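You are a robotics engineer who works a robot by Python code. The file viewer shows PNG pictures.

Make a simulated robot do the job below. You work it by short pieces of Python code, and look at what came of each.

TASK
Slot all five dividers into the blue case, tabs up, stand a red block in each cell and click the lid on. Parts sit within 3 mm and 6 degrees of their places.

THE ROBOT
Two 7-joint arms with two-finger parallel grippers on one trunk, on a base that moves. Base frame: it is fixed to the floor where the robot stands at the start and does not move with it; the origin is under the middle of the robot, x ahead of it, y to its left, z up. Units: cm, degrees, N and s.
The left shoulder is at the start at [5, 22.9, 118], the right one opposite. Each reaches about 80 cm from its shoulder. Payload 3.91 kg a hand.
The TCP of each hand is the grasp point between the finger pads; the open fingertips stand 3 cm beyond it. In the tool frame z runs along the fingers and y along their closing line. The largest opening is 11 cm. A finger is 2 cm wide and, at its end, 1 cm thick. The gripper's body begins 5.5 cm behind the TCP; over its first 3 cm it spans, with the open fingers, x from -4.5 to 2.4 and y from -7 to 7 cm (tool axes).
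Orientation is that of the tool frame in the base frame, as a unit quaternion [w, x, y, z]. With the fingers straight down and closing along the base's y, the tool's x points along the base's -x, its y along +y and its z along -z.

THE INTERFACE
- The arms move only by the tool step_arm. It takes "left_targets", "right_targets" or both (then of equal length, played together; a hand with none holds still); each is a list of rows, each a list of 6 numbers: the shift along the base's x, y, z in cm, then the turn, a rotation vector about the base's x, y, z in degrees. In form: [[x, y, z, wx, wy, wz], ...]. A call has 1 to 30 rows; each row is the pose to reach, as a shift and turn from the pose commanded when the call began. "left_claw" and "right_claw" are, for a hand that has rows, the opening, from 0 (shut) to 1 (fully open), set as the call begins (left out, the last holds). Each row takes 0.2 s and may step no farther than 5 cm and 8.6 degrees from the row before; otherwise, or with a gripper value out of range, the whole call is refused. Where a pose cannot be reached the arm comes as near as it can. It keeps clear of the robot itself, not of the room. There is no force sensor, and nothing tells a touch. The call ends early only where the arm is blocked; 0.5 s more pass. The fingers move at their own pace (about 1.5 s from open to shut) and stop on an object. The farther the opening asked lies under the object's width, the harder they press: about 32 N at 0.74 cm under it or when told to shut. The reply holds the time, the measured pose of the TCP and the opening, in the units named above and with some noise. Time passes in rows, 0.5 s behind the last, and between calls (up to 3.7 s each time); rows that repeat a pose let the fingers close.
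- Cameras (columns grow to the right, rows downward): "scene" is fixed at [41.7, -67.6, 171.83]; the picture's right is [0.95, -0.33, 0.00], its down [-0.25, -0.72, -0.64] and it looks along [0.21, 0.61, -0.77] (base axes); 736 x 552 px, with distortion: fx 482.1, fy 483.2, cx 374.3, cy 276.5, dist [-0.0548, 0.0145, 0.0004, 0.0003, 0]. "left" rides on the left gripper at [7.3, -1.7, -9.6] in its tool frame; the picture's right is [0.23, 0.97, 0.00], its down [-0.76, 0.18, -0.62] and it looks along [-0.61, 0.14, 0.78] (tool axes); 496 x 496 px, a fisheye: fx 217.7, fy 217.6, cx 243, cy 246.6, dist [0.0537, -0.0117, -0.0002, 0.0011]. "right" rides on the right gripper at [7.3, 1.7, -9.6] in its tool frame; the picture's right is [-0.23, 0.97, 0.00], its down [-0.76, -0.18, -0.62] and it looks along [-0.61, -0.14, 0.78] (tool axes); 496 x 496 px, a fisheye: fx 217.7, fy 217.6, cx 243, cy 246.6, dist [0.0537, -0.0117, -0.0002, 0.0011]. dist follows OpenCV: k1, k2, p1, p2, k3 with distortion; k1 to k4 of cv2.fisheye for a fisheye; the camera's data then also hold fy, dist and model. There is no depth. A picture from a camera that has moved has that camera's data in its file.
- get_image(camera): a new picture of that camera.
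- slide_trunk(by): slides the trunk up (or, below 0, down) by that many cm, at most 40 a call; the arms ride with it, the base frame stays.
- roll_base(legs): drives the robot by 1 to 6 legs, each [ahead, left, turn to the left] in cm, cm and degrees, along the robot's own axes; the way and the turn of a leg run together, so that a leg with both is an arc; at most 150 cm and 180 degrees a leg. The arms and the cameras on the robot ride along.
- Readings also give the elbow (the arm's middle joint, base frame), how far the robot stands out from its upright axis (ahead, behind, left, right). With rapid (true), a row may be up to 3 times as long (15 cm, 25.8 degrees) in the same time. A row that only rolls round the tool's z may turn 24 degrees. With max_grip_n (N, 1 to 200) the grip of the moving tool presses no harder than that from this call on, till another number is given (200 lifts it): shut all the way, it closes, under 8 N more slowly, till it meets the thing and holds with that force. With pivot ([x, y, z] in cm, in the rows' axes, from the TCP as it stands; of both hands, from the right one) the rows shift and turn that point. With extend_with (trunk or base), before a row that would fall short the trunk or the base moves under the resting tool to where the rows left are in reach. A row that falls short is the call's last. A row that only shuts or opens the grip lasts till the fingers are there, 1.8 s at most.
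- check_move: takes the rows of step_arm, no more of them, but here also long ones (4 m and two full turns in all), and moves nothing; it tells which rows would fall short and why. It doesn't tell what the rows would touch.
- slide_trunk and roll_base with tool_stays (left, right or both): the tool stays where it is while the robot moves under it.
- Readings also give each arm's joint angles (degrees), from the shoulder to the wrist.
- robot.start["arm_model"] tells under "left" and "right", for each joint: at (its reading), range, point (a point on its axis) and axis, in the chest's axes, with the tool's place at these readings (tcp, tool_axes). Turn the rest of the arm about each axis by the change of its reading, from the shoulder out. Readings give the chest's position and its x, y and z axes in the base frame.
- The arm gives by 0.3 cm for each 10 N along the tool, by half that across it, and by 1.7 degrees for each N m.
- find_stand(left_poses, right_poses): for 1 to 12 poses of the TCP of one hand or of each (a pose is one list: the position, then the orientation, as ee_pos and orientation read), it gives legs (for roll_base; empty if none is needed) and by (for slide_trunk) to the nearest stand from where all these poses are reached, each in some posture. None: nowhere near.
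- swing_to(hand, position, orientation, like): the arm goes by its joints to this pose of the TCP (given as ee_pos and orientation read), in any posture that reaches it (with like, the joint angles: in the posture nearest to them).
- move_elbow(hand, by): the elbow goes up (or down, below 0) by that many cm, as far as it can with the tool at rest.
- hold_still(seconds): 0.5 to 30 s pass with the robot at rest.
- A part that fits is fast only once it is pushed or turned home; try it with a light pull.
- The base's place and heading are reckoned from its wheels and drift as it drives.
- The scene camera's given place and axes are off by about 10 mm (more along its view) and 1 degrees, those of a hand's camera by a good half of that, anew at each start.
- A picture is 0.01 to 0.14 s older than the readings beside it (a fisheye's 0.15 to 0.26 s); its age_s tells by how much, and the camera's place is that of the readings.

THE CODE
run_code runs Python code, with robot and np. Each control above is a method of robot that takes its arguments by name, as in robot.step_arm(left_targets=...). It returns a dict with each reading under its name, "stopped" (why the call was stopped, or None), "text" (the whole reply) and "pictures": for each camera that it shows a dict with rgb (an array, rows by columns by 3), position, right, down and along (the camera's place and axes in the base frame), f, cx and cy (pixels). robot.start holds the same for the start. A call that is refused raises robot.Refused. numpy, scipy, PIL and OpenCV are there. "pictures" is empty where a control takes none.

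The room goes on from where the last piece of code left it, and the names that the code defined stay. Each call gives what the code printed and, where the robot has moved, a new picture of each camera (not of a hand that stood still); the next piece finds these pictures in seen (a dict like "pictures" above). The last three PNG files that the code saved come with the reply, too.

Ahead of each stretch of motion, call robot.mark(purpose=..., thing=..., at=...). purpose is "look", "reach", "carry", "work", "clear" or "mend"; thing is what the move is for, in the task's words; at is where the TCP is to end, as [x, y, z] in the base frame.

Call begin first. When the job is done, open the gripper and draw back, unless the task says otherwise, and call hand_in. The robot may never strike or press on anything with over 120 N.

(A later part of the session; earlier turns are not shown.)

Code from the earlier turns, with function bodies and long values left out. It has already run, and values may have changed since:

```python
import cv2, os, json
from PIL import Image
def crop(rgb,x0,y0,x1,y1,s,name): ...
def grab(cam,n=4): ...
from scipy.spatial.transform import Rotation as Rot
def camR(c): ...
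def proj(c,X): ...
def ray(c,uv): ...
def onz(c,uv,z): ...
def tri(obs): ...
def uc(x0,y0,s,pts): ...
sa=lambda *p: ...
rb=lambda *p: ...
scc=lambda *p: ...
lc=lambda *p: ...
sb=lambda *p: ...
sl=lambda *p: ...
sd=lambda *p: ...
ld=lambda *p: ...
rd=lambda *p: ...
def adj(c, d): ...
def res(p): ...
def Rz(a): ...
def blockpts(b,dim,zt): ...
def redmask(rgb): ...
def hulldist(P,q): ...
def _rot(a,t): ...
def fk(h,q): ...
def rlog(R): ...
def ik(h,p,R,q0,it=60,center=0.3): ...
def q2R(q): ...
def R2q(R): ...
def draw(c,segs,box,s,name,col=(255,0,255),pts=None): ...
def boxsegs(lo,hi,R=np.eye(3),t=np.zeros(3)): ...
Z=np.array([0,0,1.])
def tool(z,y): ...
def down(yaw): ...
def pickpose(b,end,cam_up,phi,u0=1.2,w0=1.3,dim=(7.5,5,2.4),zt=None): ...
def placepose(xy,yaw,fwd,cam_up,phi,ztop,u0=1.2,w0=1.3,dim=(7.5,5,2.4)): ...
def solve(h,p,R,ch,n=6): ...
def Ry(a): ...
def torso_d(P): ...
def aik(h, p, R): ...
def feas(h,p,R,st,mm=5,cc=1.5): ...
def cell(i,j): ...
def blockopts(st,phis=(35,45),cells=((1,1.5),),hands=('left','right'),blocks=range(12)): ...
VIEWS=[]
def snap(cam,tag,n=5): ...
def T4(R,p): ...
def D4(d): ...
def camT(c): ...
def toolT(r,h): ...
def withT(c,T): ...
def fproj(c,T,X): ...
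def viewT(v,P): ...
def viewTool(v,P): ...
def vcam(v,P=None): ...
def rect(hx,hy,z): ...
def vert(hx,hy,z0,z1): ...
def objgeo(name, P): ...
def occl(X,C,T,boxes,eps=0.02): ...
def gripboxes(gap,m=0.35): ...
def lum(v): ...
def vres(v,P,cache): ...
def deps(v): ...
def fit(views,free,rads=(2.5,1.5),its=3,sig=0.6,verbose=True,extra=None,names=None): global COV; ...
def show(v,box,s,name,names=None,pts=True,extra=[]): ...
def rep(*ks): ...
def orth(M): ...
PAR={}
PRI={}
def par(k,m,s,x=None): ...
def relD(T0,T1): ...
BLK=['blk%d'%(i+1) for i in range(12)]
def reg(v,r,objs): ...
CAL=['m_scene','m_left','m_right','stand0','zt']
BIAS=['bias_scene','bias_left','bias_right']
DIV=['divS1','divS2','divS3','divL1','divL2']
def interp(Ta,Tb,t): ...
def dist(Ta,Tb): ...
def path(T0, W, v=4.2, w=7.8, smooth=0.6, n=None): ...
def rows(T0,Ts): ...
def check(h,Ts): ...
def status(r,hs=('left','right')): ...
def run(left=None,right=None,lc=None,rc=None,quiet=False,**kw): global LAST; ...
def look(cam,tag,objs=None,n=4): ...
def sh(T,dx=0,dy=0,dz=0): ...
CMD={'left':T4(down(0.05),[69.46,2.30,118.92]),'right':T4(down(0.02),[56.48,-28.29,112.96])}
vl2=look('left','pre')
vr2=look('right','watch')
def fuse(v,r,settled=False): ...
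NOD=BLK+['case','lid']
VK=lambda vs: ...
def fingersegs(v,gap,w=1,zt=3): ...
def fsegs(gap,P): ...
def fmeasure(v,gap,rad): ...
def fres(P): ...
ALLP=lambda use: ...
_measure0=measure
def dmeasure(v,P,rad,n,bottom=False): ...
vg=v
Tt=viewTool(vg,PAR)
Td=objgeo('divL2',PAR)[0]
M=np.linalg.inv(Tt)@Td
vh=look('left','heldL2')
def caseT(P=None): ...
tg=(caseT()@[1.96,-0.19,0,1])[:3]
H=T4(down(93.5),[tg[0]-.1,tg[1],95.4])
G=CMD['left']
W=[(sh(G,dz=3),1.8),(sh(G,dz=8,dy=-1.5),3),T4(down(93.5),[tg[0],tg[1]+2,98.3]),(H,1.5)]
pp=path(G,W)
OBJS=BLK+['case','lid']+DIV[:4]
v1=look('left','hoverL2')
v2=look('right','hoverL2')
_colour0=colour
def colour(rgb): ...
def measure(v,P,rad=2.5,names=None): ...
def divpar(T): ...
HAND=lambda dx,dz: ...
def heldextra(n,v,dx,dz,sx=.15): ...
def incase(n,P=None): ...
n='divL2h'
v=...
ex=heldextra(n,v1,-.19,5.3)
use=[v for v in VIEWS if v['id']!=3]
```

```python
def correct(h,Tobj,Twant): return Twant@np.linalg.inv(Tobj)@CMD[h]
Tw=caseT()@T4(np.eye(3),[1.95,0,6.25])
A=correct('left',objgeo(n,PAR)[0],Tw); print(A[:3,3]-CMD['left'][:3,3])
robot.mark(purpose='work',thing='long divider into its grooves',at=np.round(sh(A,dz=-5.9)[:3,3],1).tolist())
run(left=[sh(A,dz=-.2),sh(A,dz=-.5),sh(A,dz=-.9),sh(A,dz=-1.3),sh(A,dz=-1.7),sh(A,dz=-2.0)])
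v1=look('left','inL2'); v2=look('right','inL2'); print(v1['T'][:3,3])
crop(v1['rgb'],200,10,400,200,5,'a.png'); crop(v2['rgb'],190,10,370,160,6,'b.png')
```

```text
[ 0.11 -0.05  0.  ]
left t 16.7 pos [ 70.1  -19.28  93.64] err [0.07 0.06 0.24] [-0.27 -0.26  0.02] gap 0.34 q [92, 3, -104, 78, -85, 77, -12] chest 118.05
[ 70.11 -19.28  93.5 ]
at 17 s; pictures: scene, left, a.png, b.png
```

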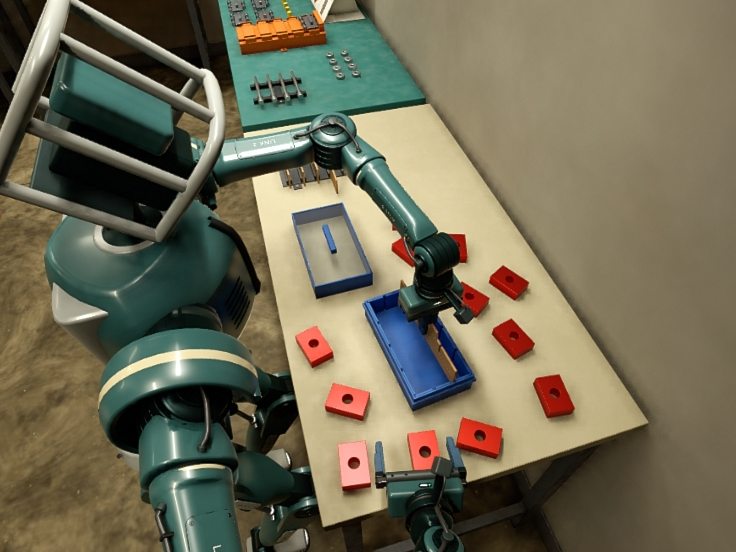

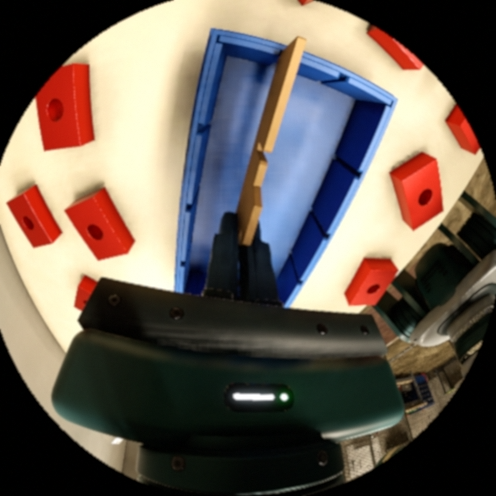

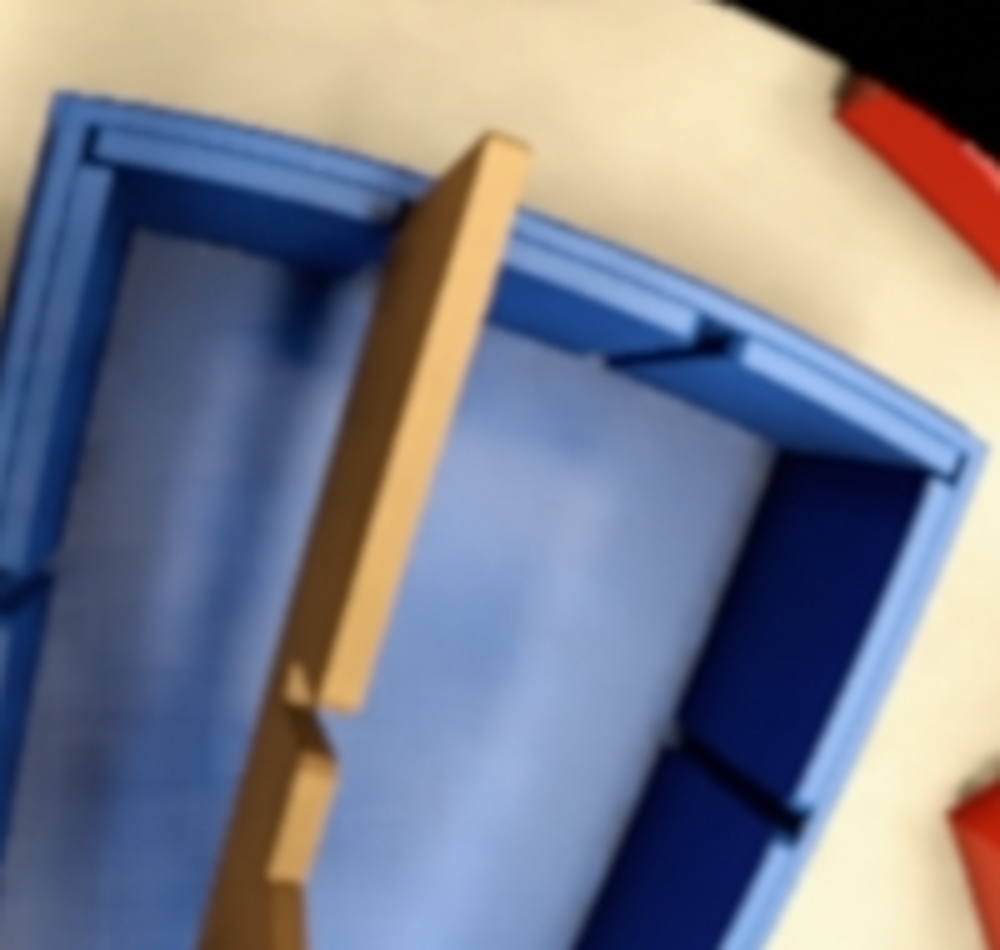

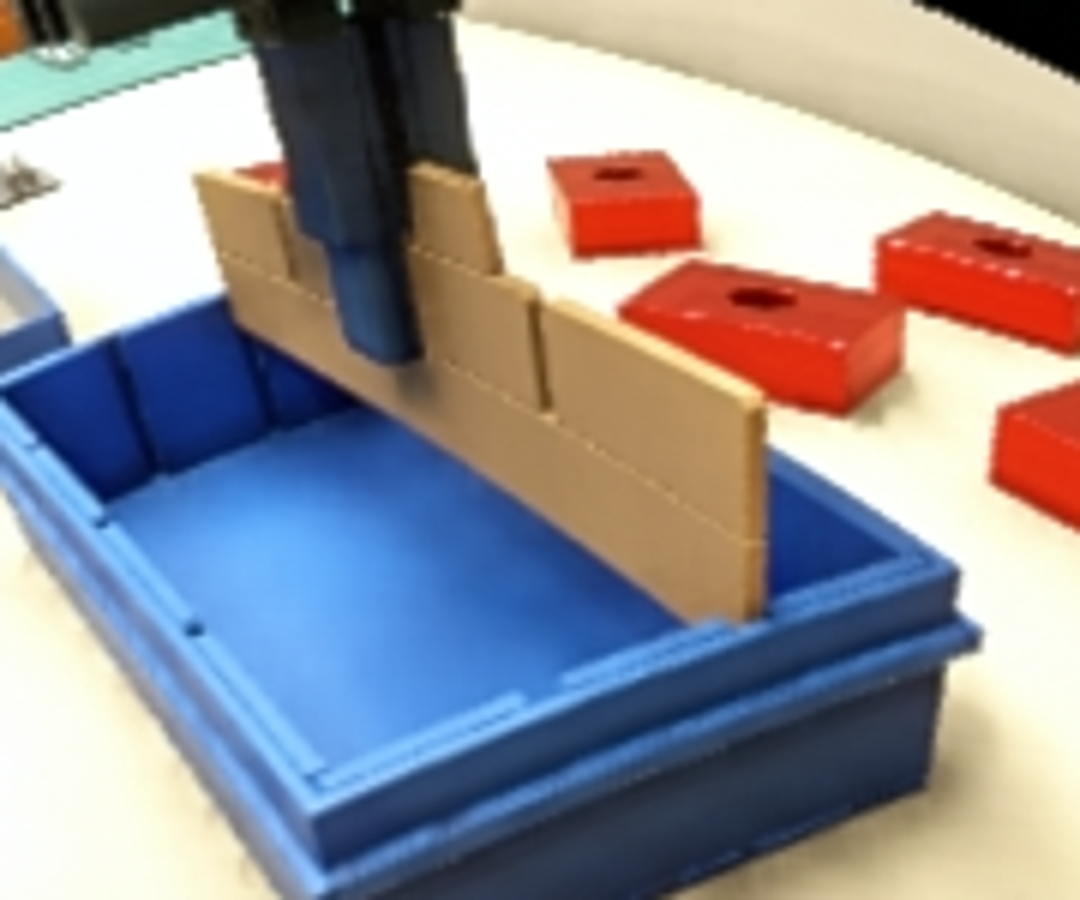

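```python
run(left=[sh(A,dz=-d) for d in(2.6,3.4,4.2,4.9,5.4,5.8,6.05,6.2,6.2)])
v1=look('left','homeL2'); v2=look('right','homeL2'); print(v1['T'][:3,3],CMD['left'][:3,3])
def fitheld(n,T0,v1,v2,others=[],rads=(3,2,1.5),extra=None,casefree=True):
    par(n,divpar(T0),[.3,.3,1,1,.5,1])
    vs=[x for x in(v1,v2) if x is not None]
    for v in vs: v['objs']=[o for o in OBJS if o[:3]!='div']+others+[n]
    fit(vs,VK(vs),rads=(3,2),its=2,names=[o for o in OBJS if o[:3]=='blk'],verbose=False)
    pc=PRI['case']; PRI['case']=(PAR['case'].copy(),np.array([.1,.1,.3]))
    fit(vs,VK(vs)+[n]+(['case'] if casefree else []),rads=rads,its=3,extra=extra,names=[o for o in OBJS if o[:3]!='div']+[n]); PRI['case']=pc
    rep('case',n,*VK(vs)); print(*incase(n),sep='\n')
fitheld('divLa',caseT()@T4(np.eye(3),[1.95,0,.4]),v1,v2)
show(v1,(170,0,450,300),3,'a.png',pts=False); show(v2,(190,10,370,160),6,'b.png')
```

```text
left t 18.6 pos [ 70.14 -19.3   89.7 ] err [0.11 0.04 0.5 ] [ 0.06 -0.41  0.1 ] gap 0.34 q [89, 2, -106, 76, -88, 74, -12] chest 118.1
[ 70.16 -19.24  89.6 ] [ 70.03 -19.34  89.2 ]
views [(16, 'l', 708, 0.23), (17, 'r', 745, 0.14)]
case [68.1, -19.21, 3.46] +- [0.01, 0.01, 0.04]
divLa [70.04, -18.93, 3.57, 0.23, 84.41, 0.06] +- [0.04, 0.03, 0.11, 0.36, 0.04, 0.24]
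v16 [0.04, 0.08, 0.01, 0.01, -0.02, 0.04] +- [0.01, 0.01, 0.01, 0.02, 0.03, 0.02]
v17 [-0.06, -0.06, -0.0, -0.04, 0.02, 0.07] +- [0.01, 0.01, 0.01, 0.02, 0.02, 0.02]
[[  1.98 -11.84   0.52]
 [  1.93  12.16   0.54]
 [  1.95   0.16   0.53]]
[0.06 0.23 0.1 ]
at 19 s; pictures: scene, left, a.png, b.png
```

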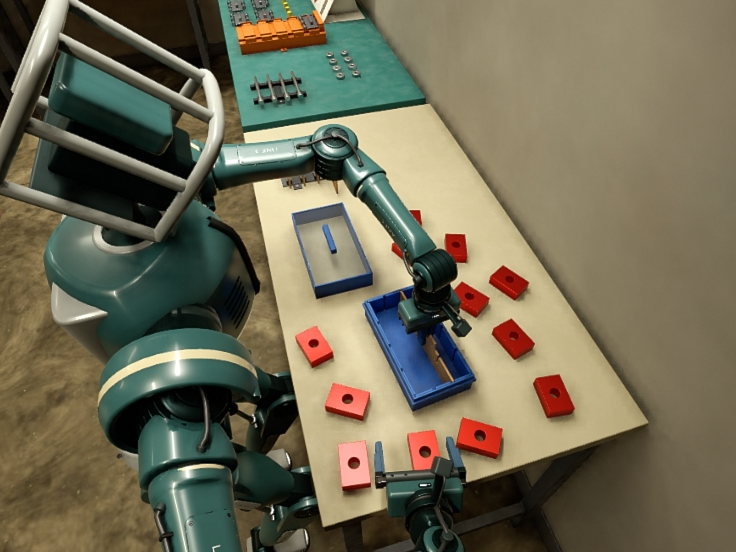

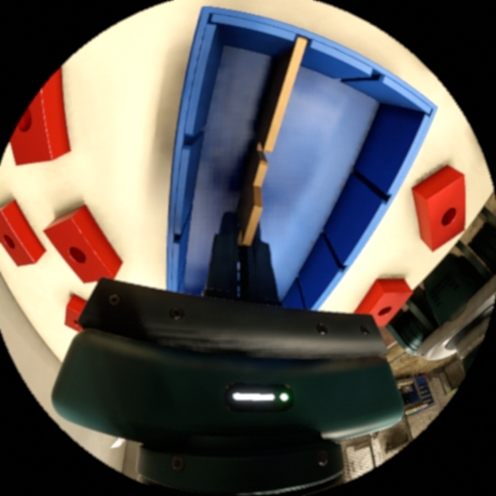

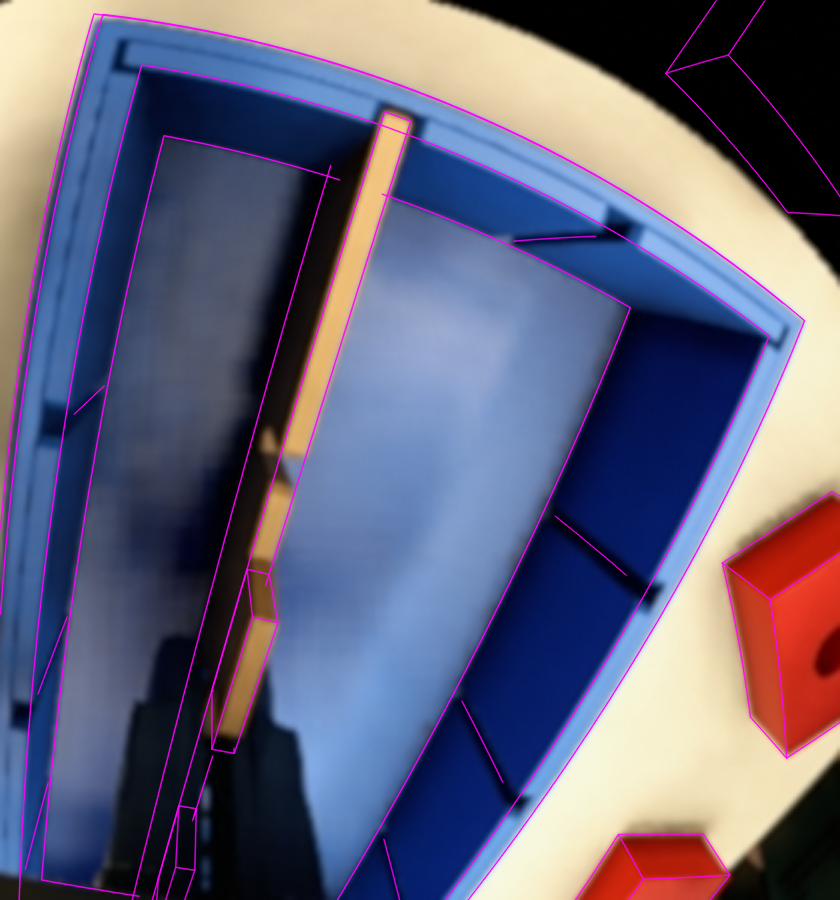

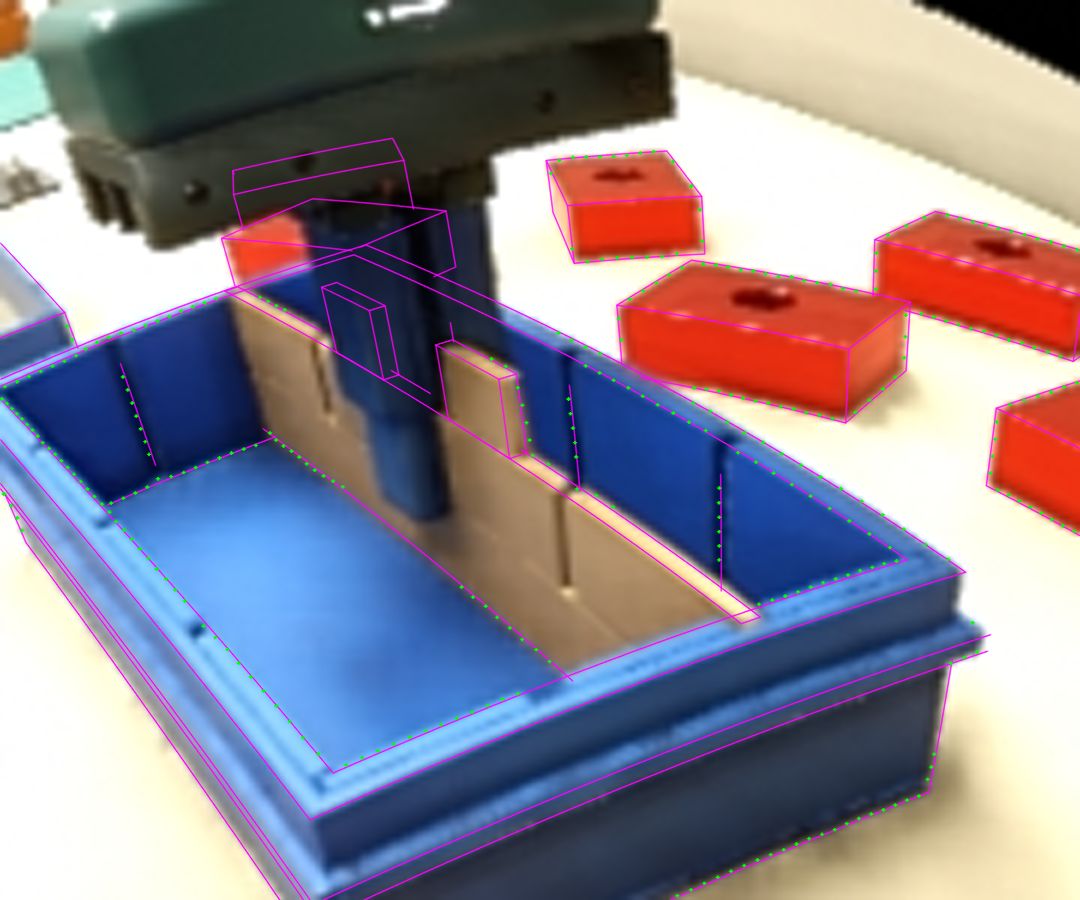

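```python
def rectify(v,origin,ex,ey,w,h,s):
    # picture of the plane origin+ a*ex + b*ey, a in +-w/2, b in +-h/2, s px per cm
    a,b=np.meshgrid((np.arange(int(w*s))+.5)/s-w/2,(np.arange(int(h*s))+.5)/s-h/2)
    X=origin+a[...,None]*ex+b[...,None]*ey; u=fproj(v,viewT(v,PAR),X.reshape(-1,3)).reshape(a.shape+(2,)).astype(np.float32)
    return cv2.remap(v['rgb'],u[...,0],u[...,1],cv2.INTER_CUBIC)
def topview(v,z=5.3,s=45,grid=True,w=28,h=15):
    C=caseT(); im=rectify(v,(C@[0,0,z,1])[:3],C[:3,1],C[:3,0],w,h,s).copy()
    if grid:
        for y in(-5.9,0,5.9): im[::3,int((y+w/2)*s)]=(255,0,255)
        for x in(-1.95,1.95): im[int((x+h/2)*s),::3]=(255,0,255)
        for y in(-12.0,12.0): im[::6,int((y+w/2)*s)]=(0,255,0)
        for x in(-6.05,6.05): im[int((x+h/2)*s),::6]=(0,255,0)
    return im
Image.fromarray(topview(v1)).save('a.png')
C=caseT(); im=rectify(v2,(C@[1.75,0,4,1])[:3],C[:3,1],-Z,28,9,45).copy()
for y in(-5.9,0,5.9,-12,12): im[::3,int((y+14)*45)]=(255,0,255)
for z in(.37,5.3): im[int((8.5-z)*45),::3]=(0,255,0)
Image.fromarray(im).save('b.png')
```

```text
at 19 s; pictures: a.png, b.png
```

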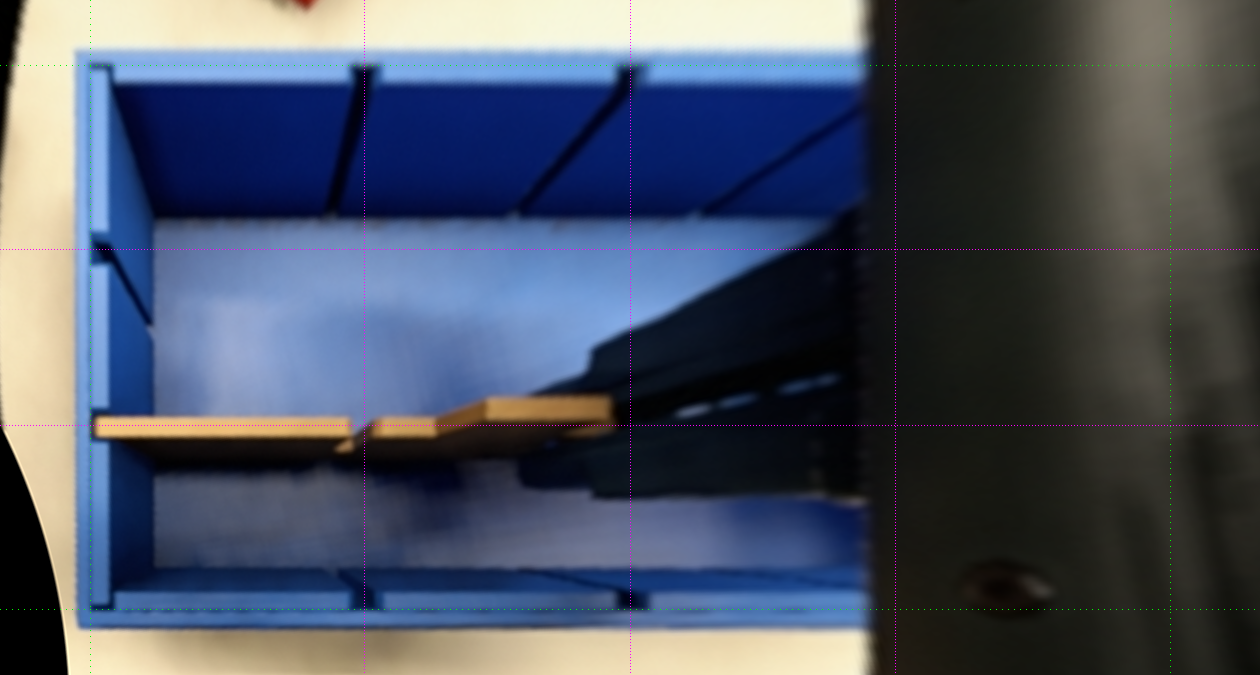

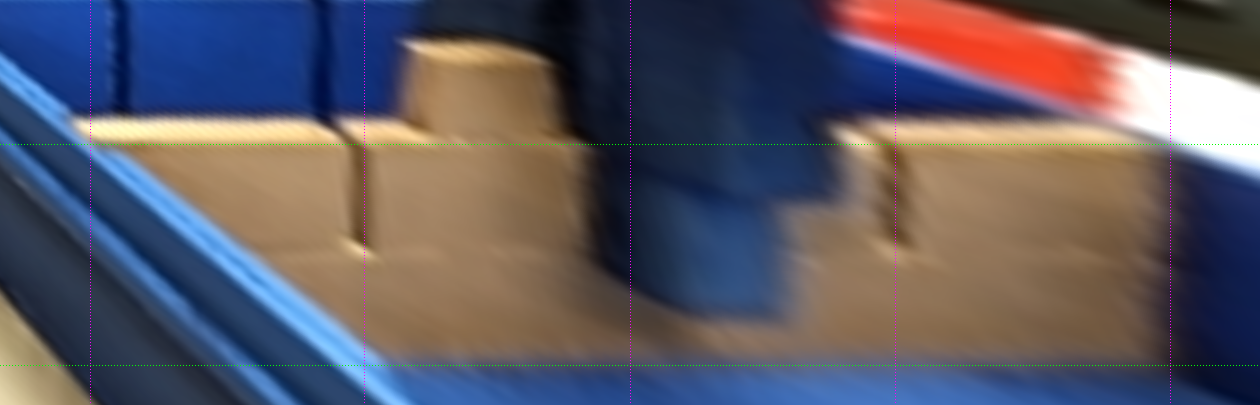

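```python
robot.mark(purpose='clear',thing='long divider',at=np.round(sh(CMD['left'],dz=8)[:3,3],1).tolist())
A=CMD['left']
run(left=[sh(A,dz=.2),sh(A,dz=.3)],lc=0.2,quiet=True)
d=PAR['divL1']; G=T4(down(87.3),[d[0]-.13,d[1]+.1,89.6])
robot.mark(purpose='reach',thing='second long divider',at=np.round(G[:3,3],1).tolist())
W=[(sh(A,dz=4),2),(sh(A,dz=8.3,dy=1),3),sh(G,dz=8.5,dy=-2),(sh(G,dz=4),2.2),(G,1.6)]
pp=path(CMD['left'],W); print(len(pp))
run(left=pp)
vg=look('left','graspL1',DIV[:4])
fit([vg],VK([vg]),rads=(4,2,1.5),its=3,names=DIV)
Tt=viewTool(vg,PAR); M=np.linalg.inv(Tt)@objgeo('divL1',PAR)[0]; print(Tt[:3,3],M[:3,3],np.degrees(rlog(Tt[:3,:3]@down(87.3).T)))
show(vg,(170,10,470,330),3,'a.png',DIV)
```

```text
25
left t 24.7 pos [67.12 45.81 89.73] err [0.22 0.05 0.13] [ 0.08  0.08 -0.05] gap 2.16 q [89, 75, -108, 65, -82, 73, -104] chest 118.21
views [(18, 'l', 233, 0.17)]
[67.04 45.73 89.77] [ 0.07 -0.01  5.17] [-0.06  0.13 -0.01]
at 25 s; pictures: scene, left, a.png
```

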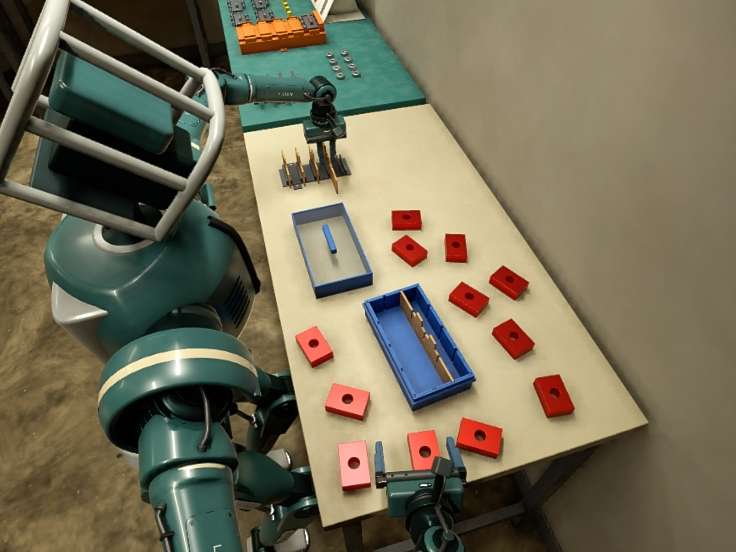

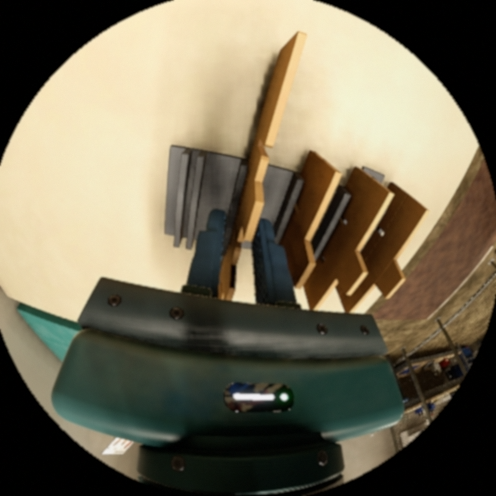

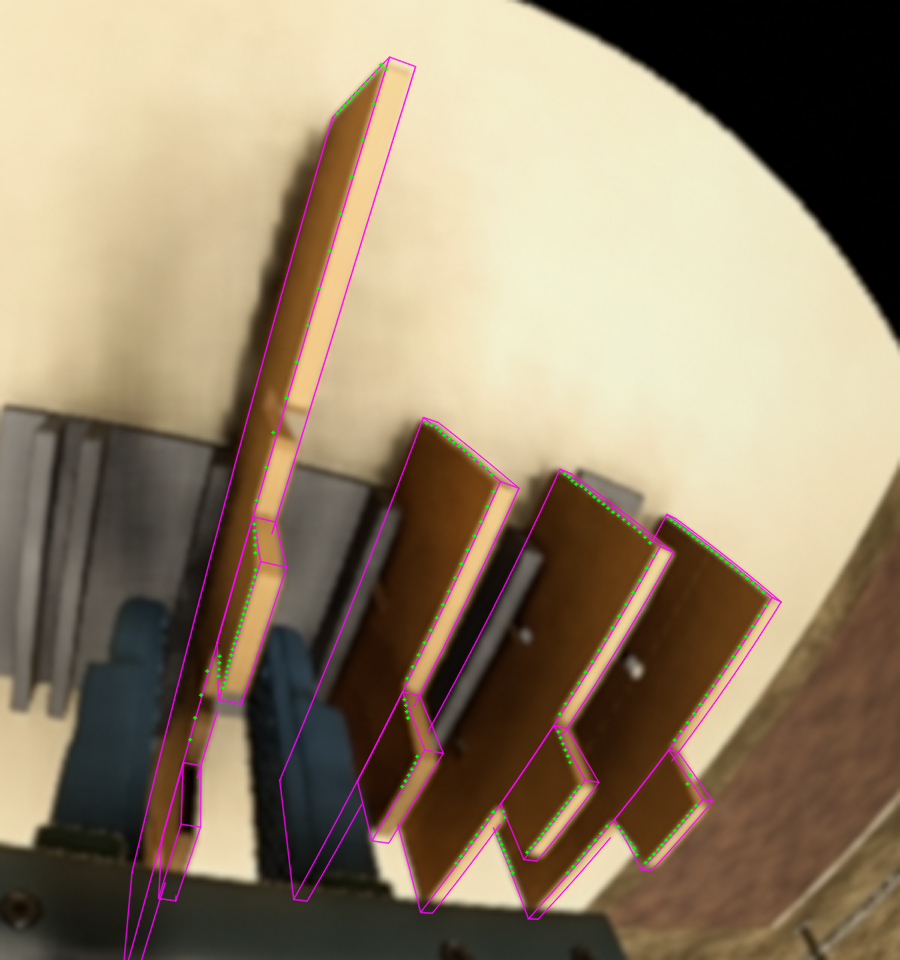

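```python
Aprev=sh(A,dz=6.2)
run(left=[CMD['left']],lc=0)
G=CMD['left']; H=sh(Aprev,*(Rz(3.48)@[-3.9,.3,-.1]))
robot.mark(purpose='carry',thing='second long divider',at=np.round(sh(H,dz=-5.8)[:3,3],1).tolist())
W=[(sh(G,dz=3),1.8),(sh(G,dz=8,dy=-1.5),3),sh(H,dy=2,dz=2.8),(H,1.5)]
run(left=path(G,W))
OBJS=BLK+['case','lid']+DIV[:3]
v1=look('left','hoverL1'); v2=look('right','hoverL1')
n='divL1h'; PAR['divLa'][:]=divpar(caseT()@T4(np.eye(3),[1.95,0,.5]))
fitheld(n,viewTool(v1,PAR)@HAND(.07,5.2),v1,v2,['divLa'],extra=heldextra(n,v1,.07,5.2,.08))
show(v1,(190,0,430,300),3,'a.png'); show(v2,(170,10,370,160),6,'b.png')
```

```text
left t 25.5 pos [67.1  45.82 89.71] err [0.2  0.06 0.11] [0.08 0.08 0.11] gap 0.37 q [89, 75, -108, 65, -82, 73, -104] chest 118.2
left t 30.3 pos [ 66.2  -19.25  95.58] err [0.08 0.03 0.28] [ 0.06 -0.25  0.02] gap 0.37 q [96, 5, -103, 88, -84, 78, -4] chest 117.91
views [(19, 'l', 734, 0.17), (20, 'r', 784, 0.16)]
case [68.11, -19.18, 3.57] +- [0.01, 0.01, 0.05]
divL1h [66.17, -19.27, 3.4, -0.15, 90.23, 0.14] +- [0.01, 0.02, 0.07, 0.11, 0.03, 0.18]
v19 [-0.0, 0.08, 0.06, -0.07, 0.01, 0.29] +- [0.01, 0.01, 0.01, 0.02, 0.03, 0.02]
v20 [-0.01, -0.1, 0.03, 0.0, 0.03, 0.04] +- [0.01, 0.01, 0.01, 0.02, 0.02, 0.02]
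[[ -1.97 -11.97   6.31]
 [ -1.9   12.02   6.37]
 [ -1.94   0.02   6.34]]
[ 0.14 -0.15 -0.17]
at 30 s; pictures: scene, left, a.png, b.png
```

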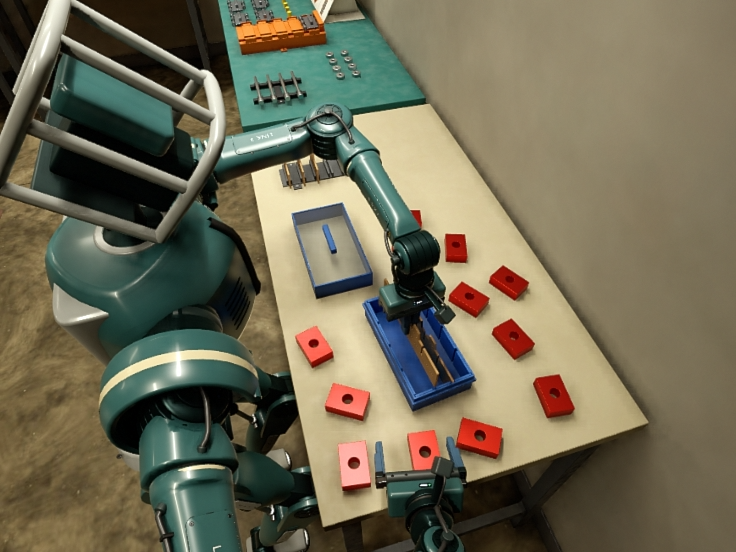

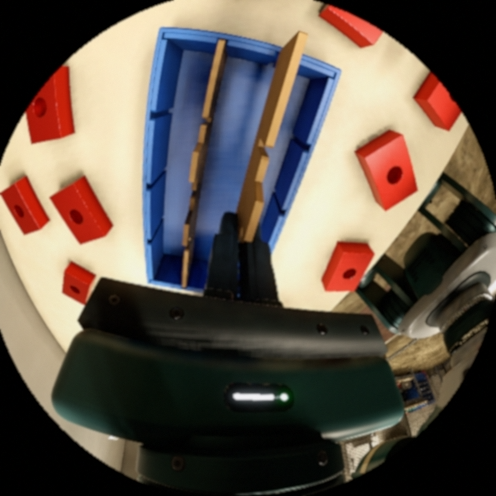

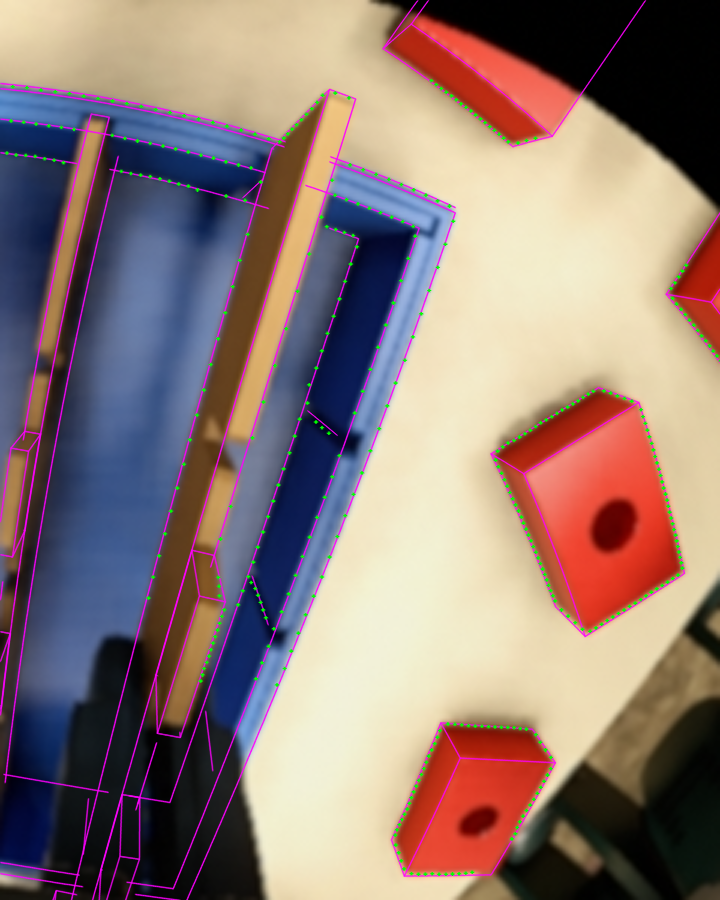

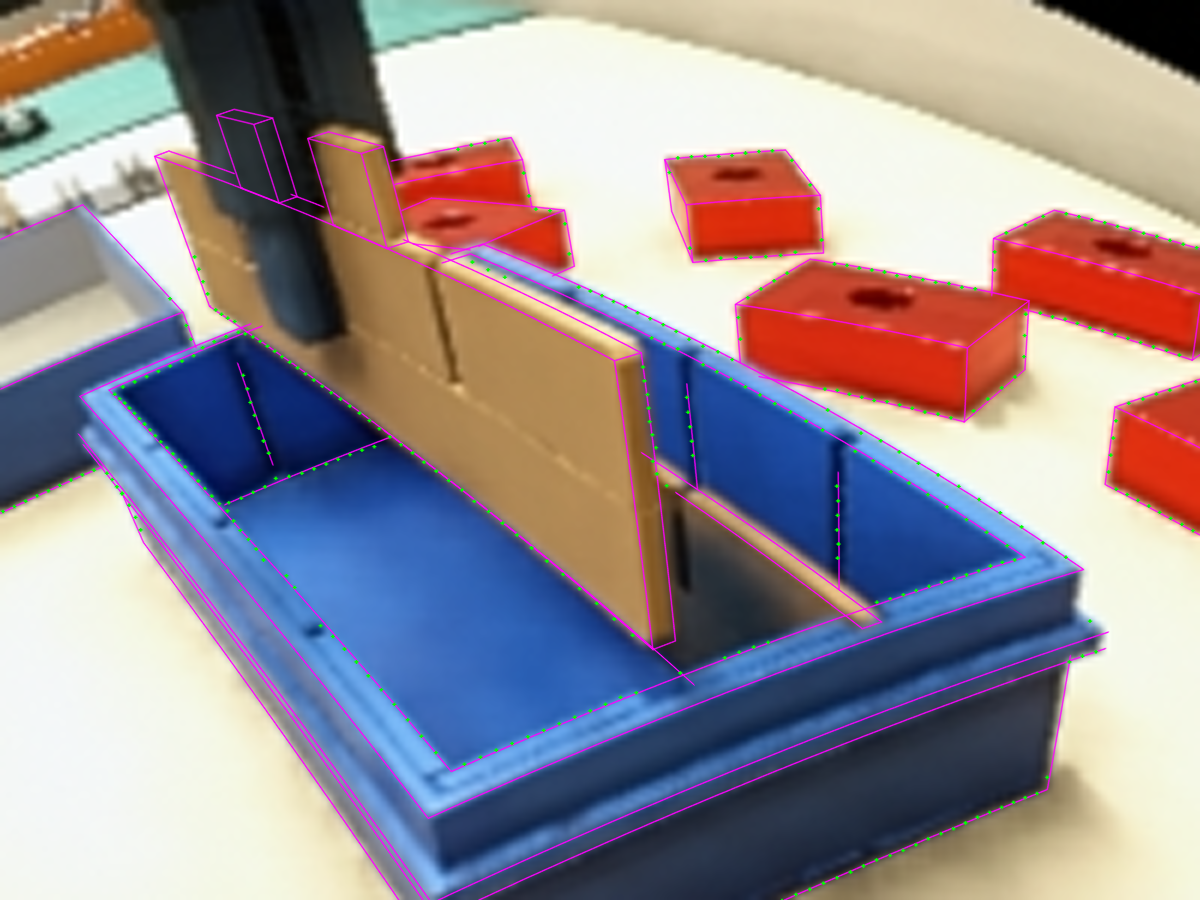

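```python
A=correct('left',objgeo(n,PAR)[0],caseT()@T4(np.eye(3),[-1.95,0.02,6.3]))
robot.mark(purpose='work',thing='second long divider into its grooves',at=np.round(sh(A,dz=-5.8)[:3,3],1).tolist())
r=run(left=[sh(A,dz=-d) for d in(.25,.6,1.0,1.5,2.0)])
v=grab('left',2); df=np.abs(v['rgb'][30:50,295:312].astype(float)-v1['rgb'][30:50,295:312]).mean(); lag=r['left_ee_pos'][2]-CMD['left'][2,3]; print(df,lag)
assert lag<.45 and df<14
run(left=[sh(A,dz=-d) for d in(2.6,3.4,4.2,4.9,5.4,5.8,6.05,6.2,6.2)])
v1=look('left','homeL1'); v2=look('right','homeL1'); print(v1['T'][:3,3],CMD['left'][:3,3])
fitheld('divLb',caseT()@T4(np.eye(3),[-1.95,0,.5]),v1,v2,['divLa'])
Image.fromarray(topview(v1)).save('a.png'); show(v2,(170,10,370,160),6,'b.png',pts=False)
```

```text
left t 31.6 pos [ 66.16 -19.33  93.33] err [ 0.04 -0.06  0.07] [ 0.2  -0.39 -0.15] gap 0.37 q [94, 4, -104, 88, -86, 77, -4] chest 117.91
7.112745098039215 0.0709620676036451
left t 33.5 pos [ 66.14 -19.26  89.67] err [0.02 0.01 0.61] [-0.04 -0.31  0.01] gap 0.37 q [90, 4, -107, 86, -89, 73, -4] chest 117.96
[ 66.25 -19.23  89.57] [ 66.12 -19.27  89.06]
views [(21, 'l', 559, 0.19), (22, 'r', 707, 0.15)]
case [68.12, -19.2, 3.52] +- [0.01, 0.01, 0.05]
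divLb [66.16, -19.3, 3.61, 0.25, 84.4, -0.14] +- [0.09, 0.17, 0.25, 0.65, 0.38, 0.91]
v21 [-0.01, 0.08, 0.05, 0.03, -0.03, -0.0] +- [0.01, 0.01, 0.01, 0.03, 0.03, 0.02]
v22 [-0.0, -0.1, 0.02, 0.0, 0.04, 0.04] +- [0.01, 0.01, 0.01, 0.02, 0.02, 0.02]
[[ -1.94 -11.97   0.55]
 [ -1.98  12.02   0.49]
 [ -1.96   0.02   0.52]]
[-0.14  0.25  0.08]
at 34 s; pictures: scene, left, a.png, b.png
```

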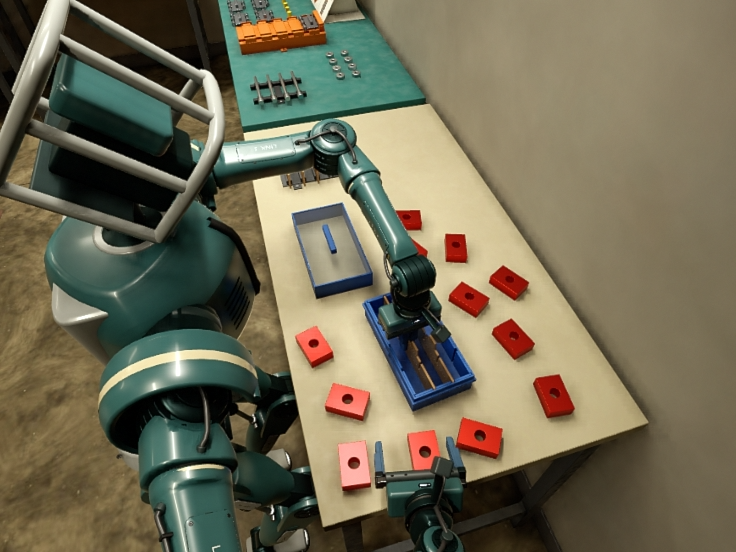

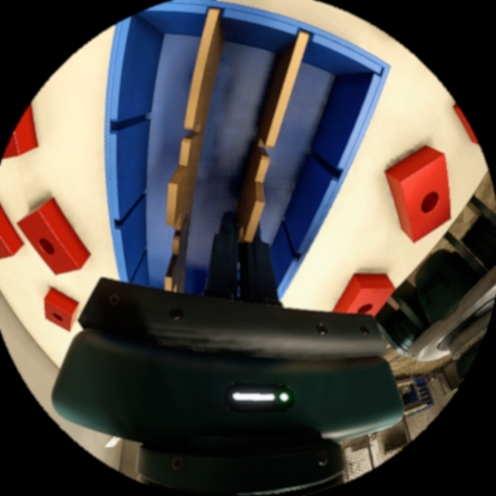

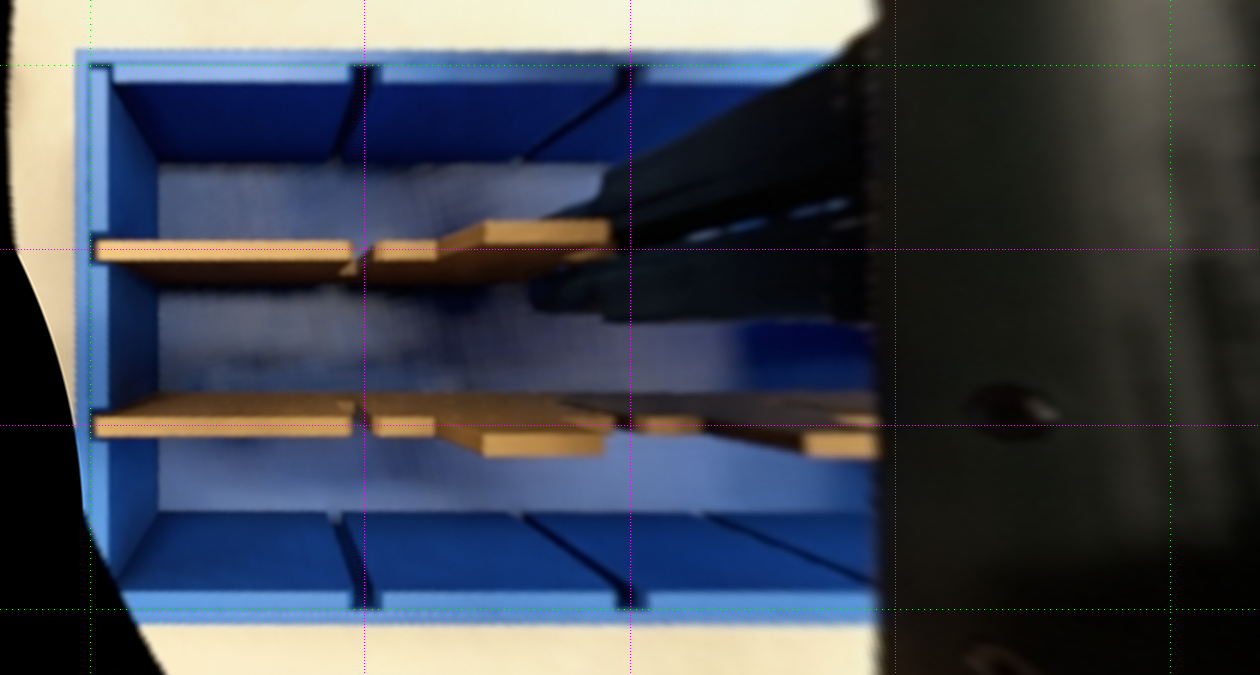

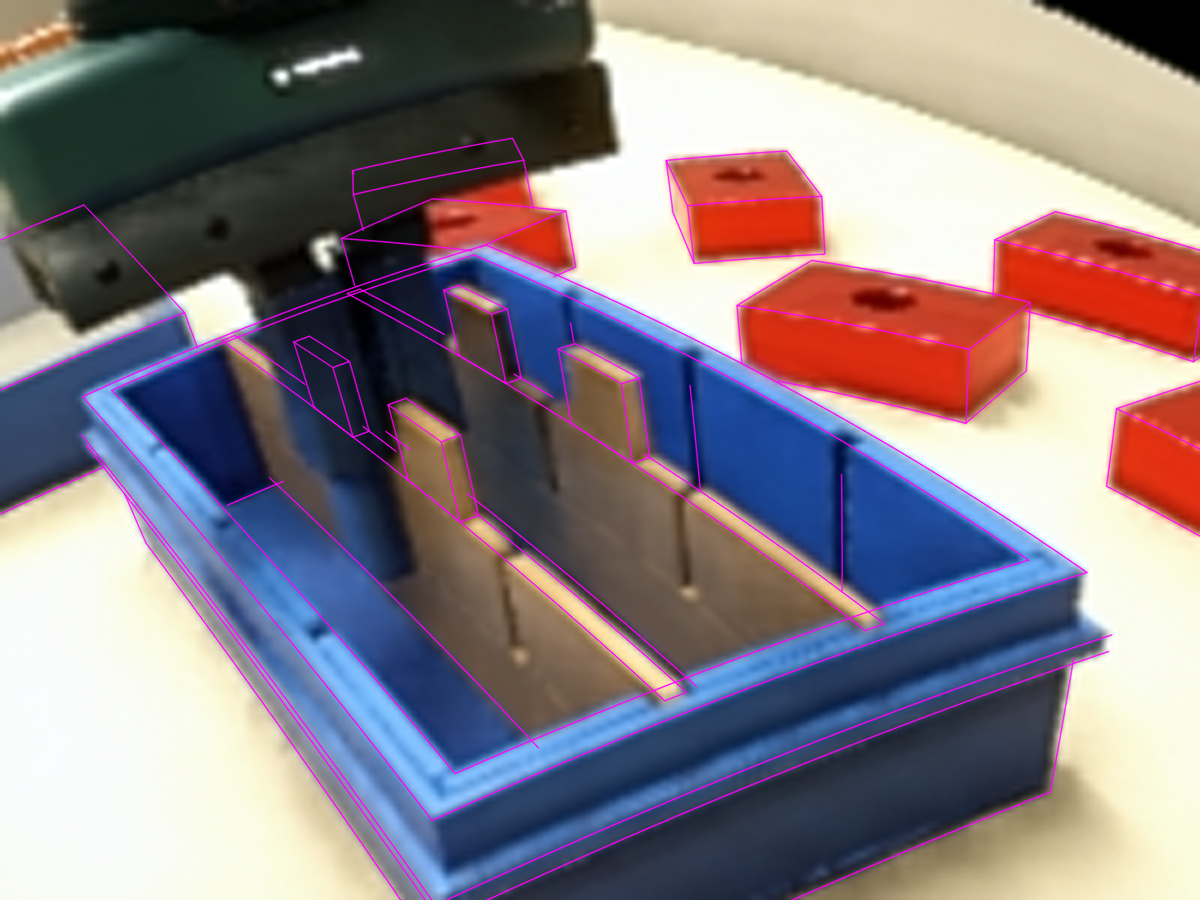

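```python
PAR['divLb'][:]=divpar(caseT()@T4(np.eye(3),[-1.95,0,.5]))
PLACED=['divLa','divLb']
def to_rack(name,left_in_rack,thing,prev):
    global vg,INH
    A=CMD['left']
    robot.mark(purpose='clear',thing=prev,at=np.round(sh(A,dz=8)[:3,3],1).tolist())
    run(left=[sh(A,dz=.25),sh(A,dz=.4)],lc=0.2,quiet=True)
    d=PAR[name]; G=T4(down(87.3),[d[0]-.14,d[1]+.02,90.3])
    robot.mark(purpose='reach',thing=thing,at=np.round(G[:3,3],1).tolist())
    up=sh(A,dy=1); up[2,3]=97.5
    W=[(sh(A,dz=4.6),2),(up,3),sh(G,dz=7.5,dy=-2),(sh(G,dz=4),2.2),(G,1.6)]
    pp=path(CMD['left'],W); c=check('left',pp); assert 'every row' in c,c
    run(left=pp)
    vg=look('left','grasp'+name,left_in_rack)
    fit([vg],VK([vg]),rads=(4,2,1.5),its=3,names=DIV)
    Tt=viewTool(vg,PAR); M=np.linalg.inv(Tt)@objgeo(name,PAR)[0]; print(Tt[:3,3],M[:3,3],np.degrees(rlog(Tt[:3,:3]@down(87.3).T))); INH=M[:3,3]
    show(vg,(170,80,470,330),3,'a.png',DIV)
to_rack('divS3',DIV[:3],'short divider','second long divider')
```

```text
left t 39.6 pos [62.96 45.79 90.39] err [ 0.1  -0.07  0.09] [0.17 0.16 0.11] gap 2.16 q [90, 84, -107, 75, -86, 74, -101] chest 118.32
views [(23, 'l', 151, 0.21)]
[62.91 45.86 90.56] [ 0.02 -0.11  5.96] [0.08 0.18 0.18]
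at 40 s; pictures: scene, left, a.png
```

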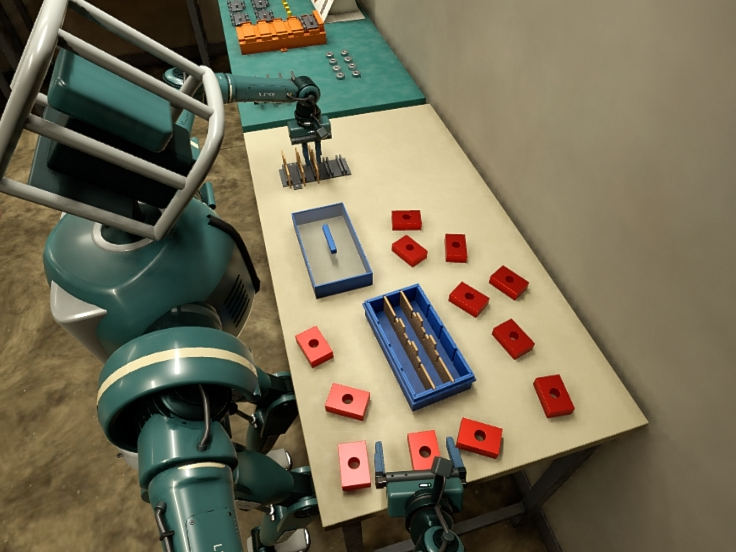

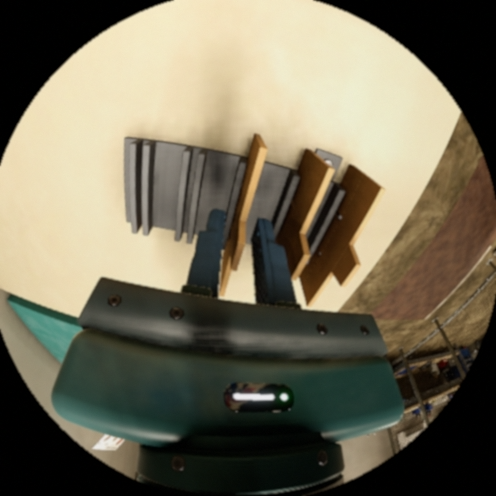

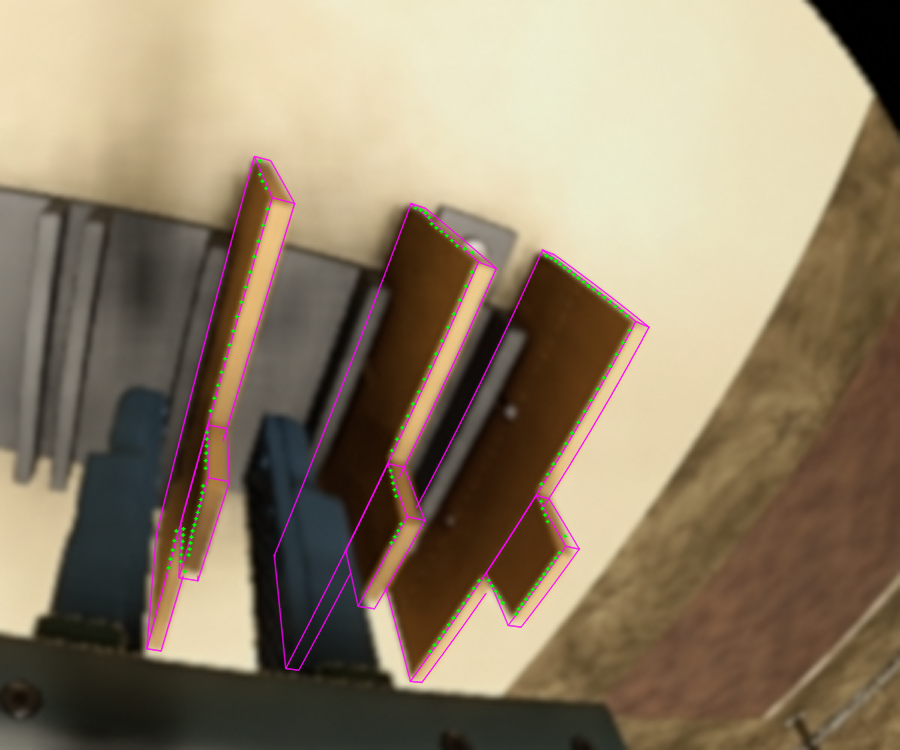

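```python
def to_case(yc,thing,n):
    global v1,v2,OBJS
    run(left=[CMD['left']],lc=0,quiet=True)
    G=CMD['left']; Tw=caseT()@T4(Rz(-90),[0,yc,6.3]); Tt=Tw@np.linalg.inv(HAND(INH[0],INH[2])); H=sh(Tt,-.09,-.06,-.12)
    robot.mark(purpose='carry',thing=thing,at=np.round(sh(H,dz=-5.8)[:3,3],1).tolist())
    mid=T4(down(75),[G[0,3]+.5,G[1,3]-10,99.6]); end=sh(H,dy=3); end[2,3]=99.3; top=H.copy(); top[2,3]=98.8
    W=[(sh(G,dz=3),1.8),(sh(G,dz=8.3,dy=-1),3),mid,end,(top,2.5),(H,1.4)]
    pp=path(G,W); c=check('left',pp); assert 'every row' in c,c
    run(left=pp)
    OBJS=BLK+['case','lid']
    v1=look('left','hover'+n); v2=look('right','hover'+n)
    fitheld(n,viewTool(v1,PAR)@HAND(INH[0],INH[2]),v1,v2,PLACED,extra=heldextra(n,v1,INH[0],INH[2],.1))
    show(v1,(130,70,400,310),4,'a.png'); show(v2,(190,10,370,160),6,'b.png')
to_case(5.9,'short divider','divS3h')
```

```text
left t 44.8 pos [ 67.79 -13.43  96.26] err [ 0.1  -0.06  0.23] [-0.11 -0.12  0.03] gap 0.32 q [91, 16, -97, 94, -89, 83, -98] chest 118.32
views [(24, 'l', 613, 0.19), (25, 'r', 755, 0.16)]
case [68.09, -19.21, 3.63] +- [0.01, 0.01, 0.04]
divS3h [67.68, -13.33, -86.37, -0.15, 90.56, 0.14] +- [0.02, 0.02, 0.13, 0.25, 0.02, 0.19]
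v24 [0.13, 0.09, -0.12, 0.01, -0.0, 0.0] +- [0.01, 0.01, 0.01, 0.02, 0.03, 0.02]
v25 [0.04, -0.1, -0.05, 0.01, 0.02, 0.03] +- [0.01, 0.01, 0.01, 0.02, 0.02, 0.02]
[[-6.09  5.9   6.66]
 [ 6.01  5.9   6.69]
 [-0.04  5.9   6.68]]
[ -0.01  -0.22 -90.  ]
at 45 s; pictures: scene, left, a.png, b.png
```

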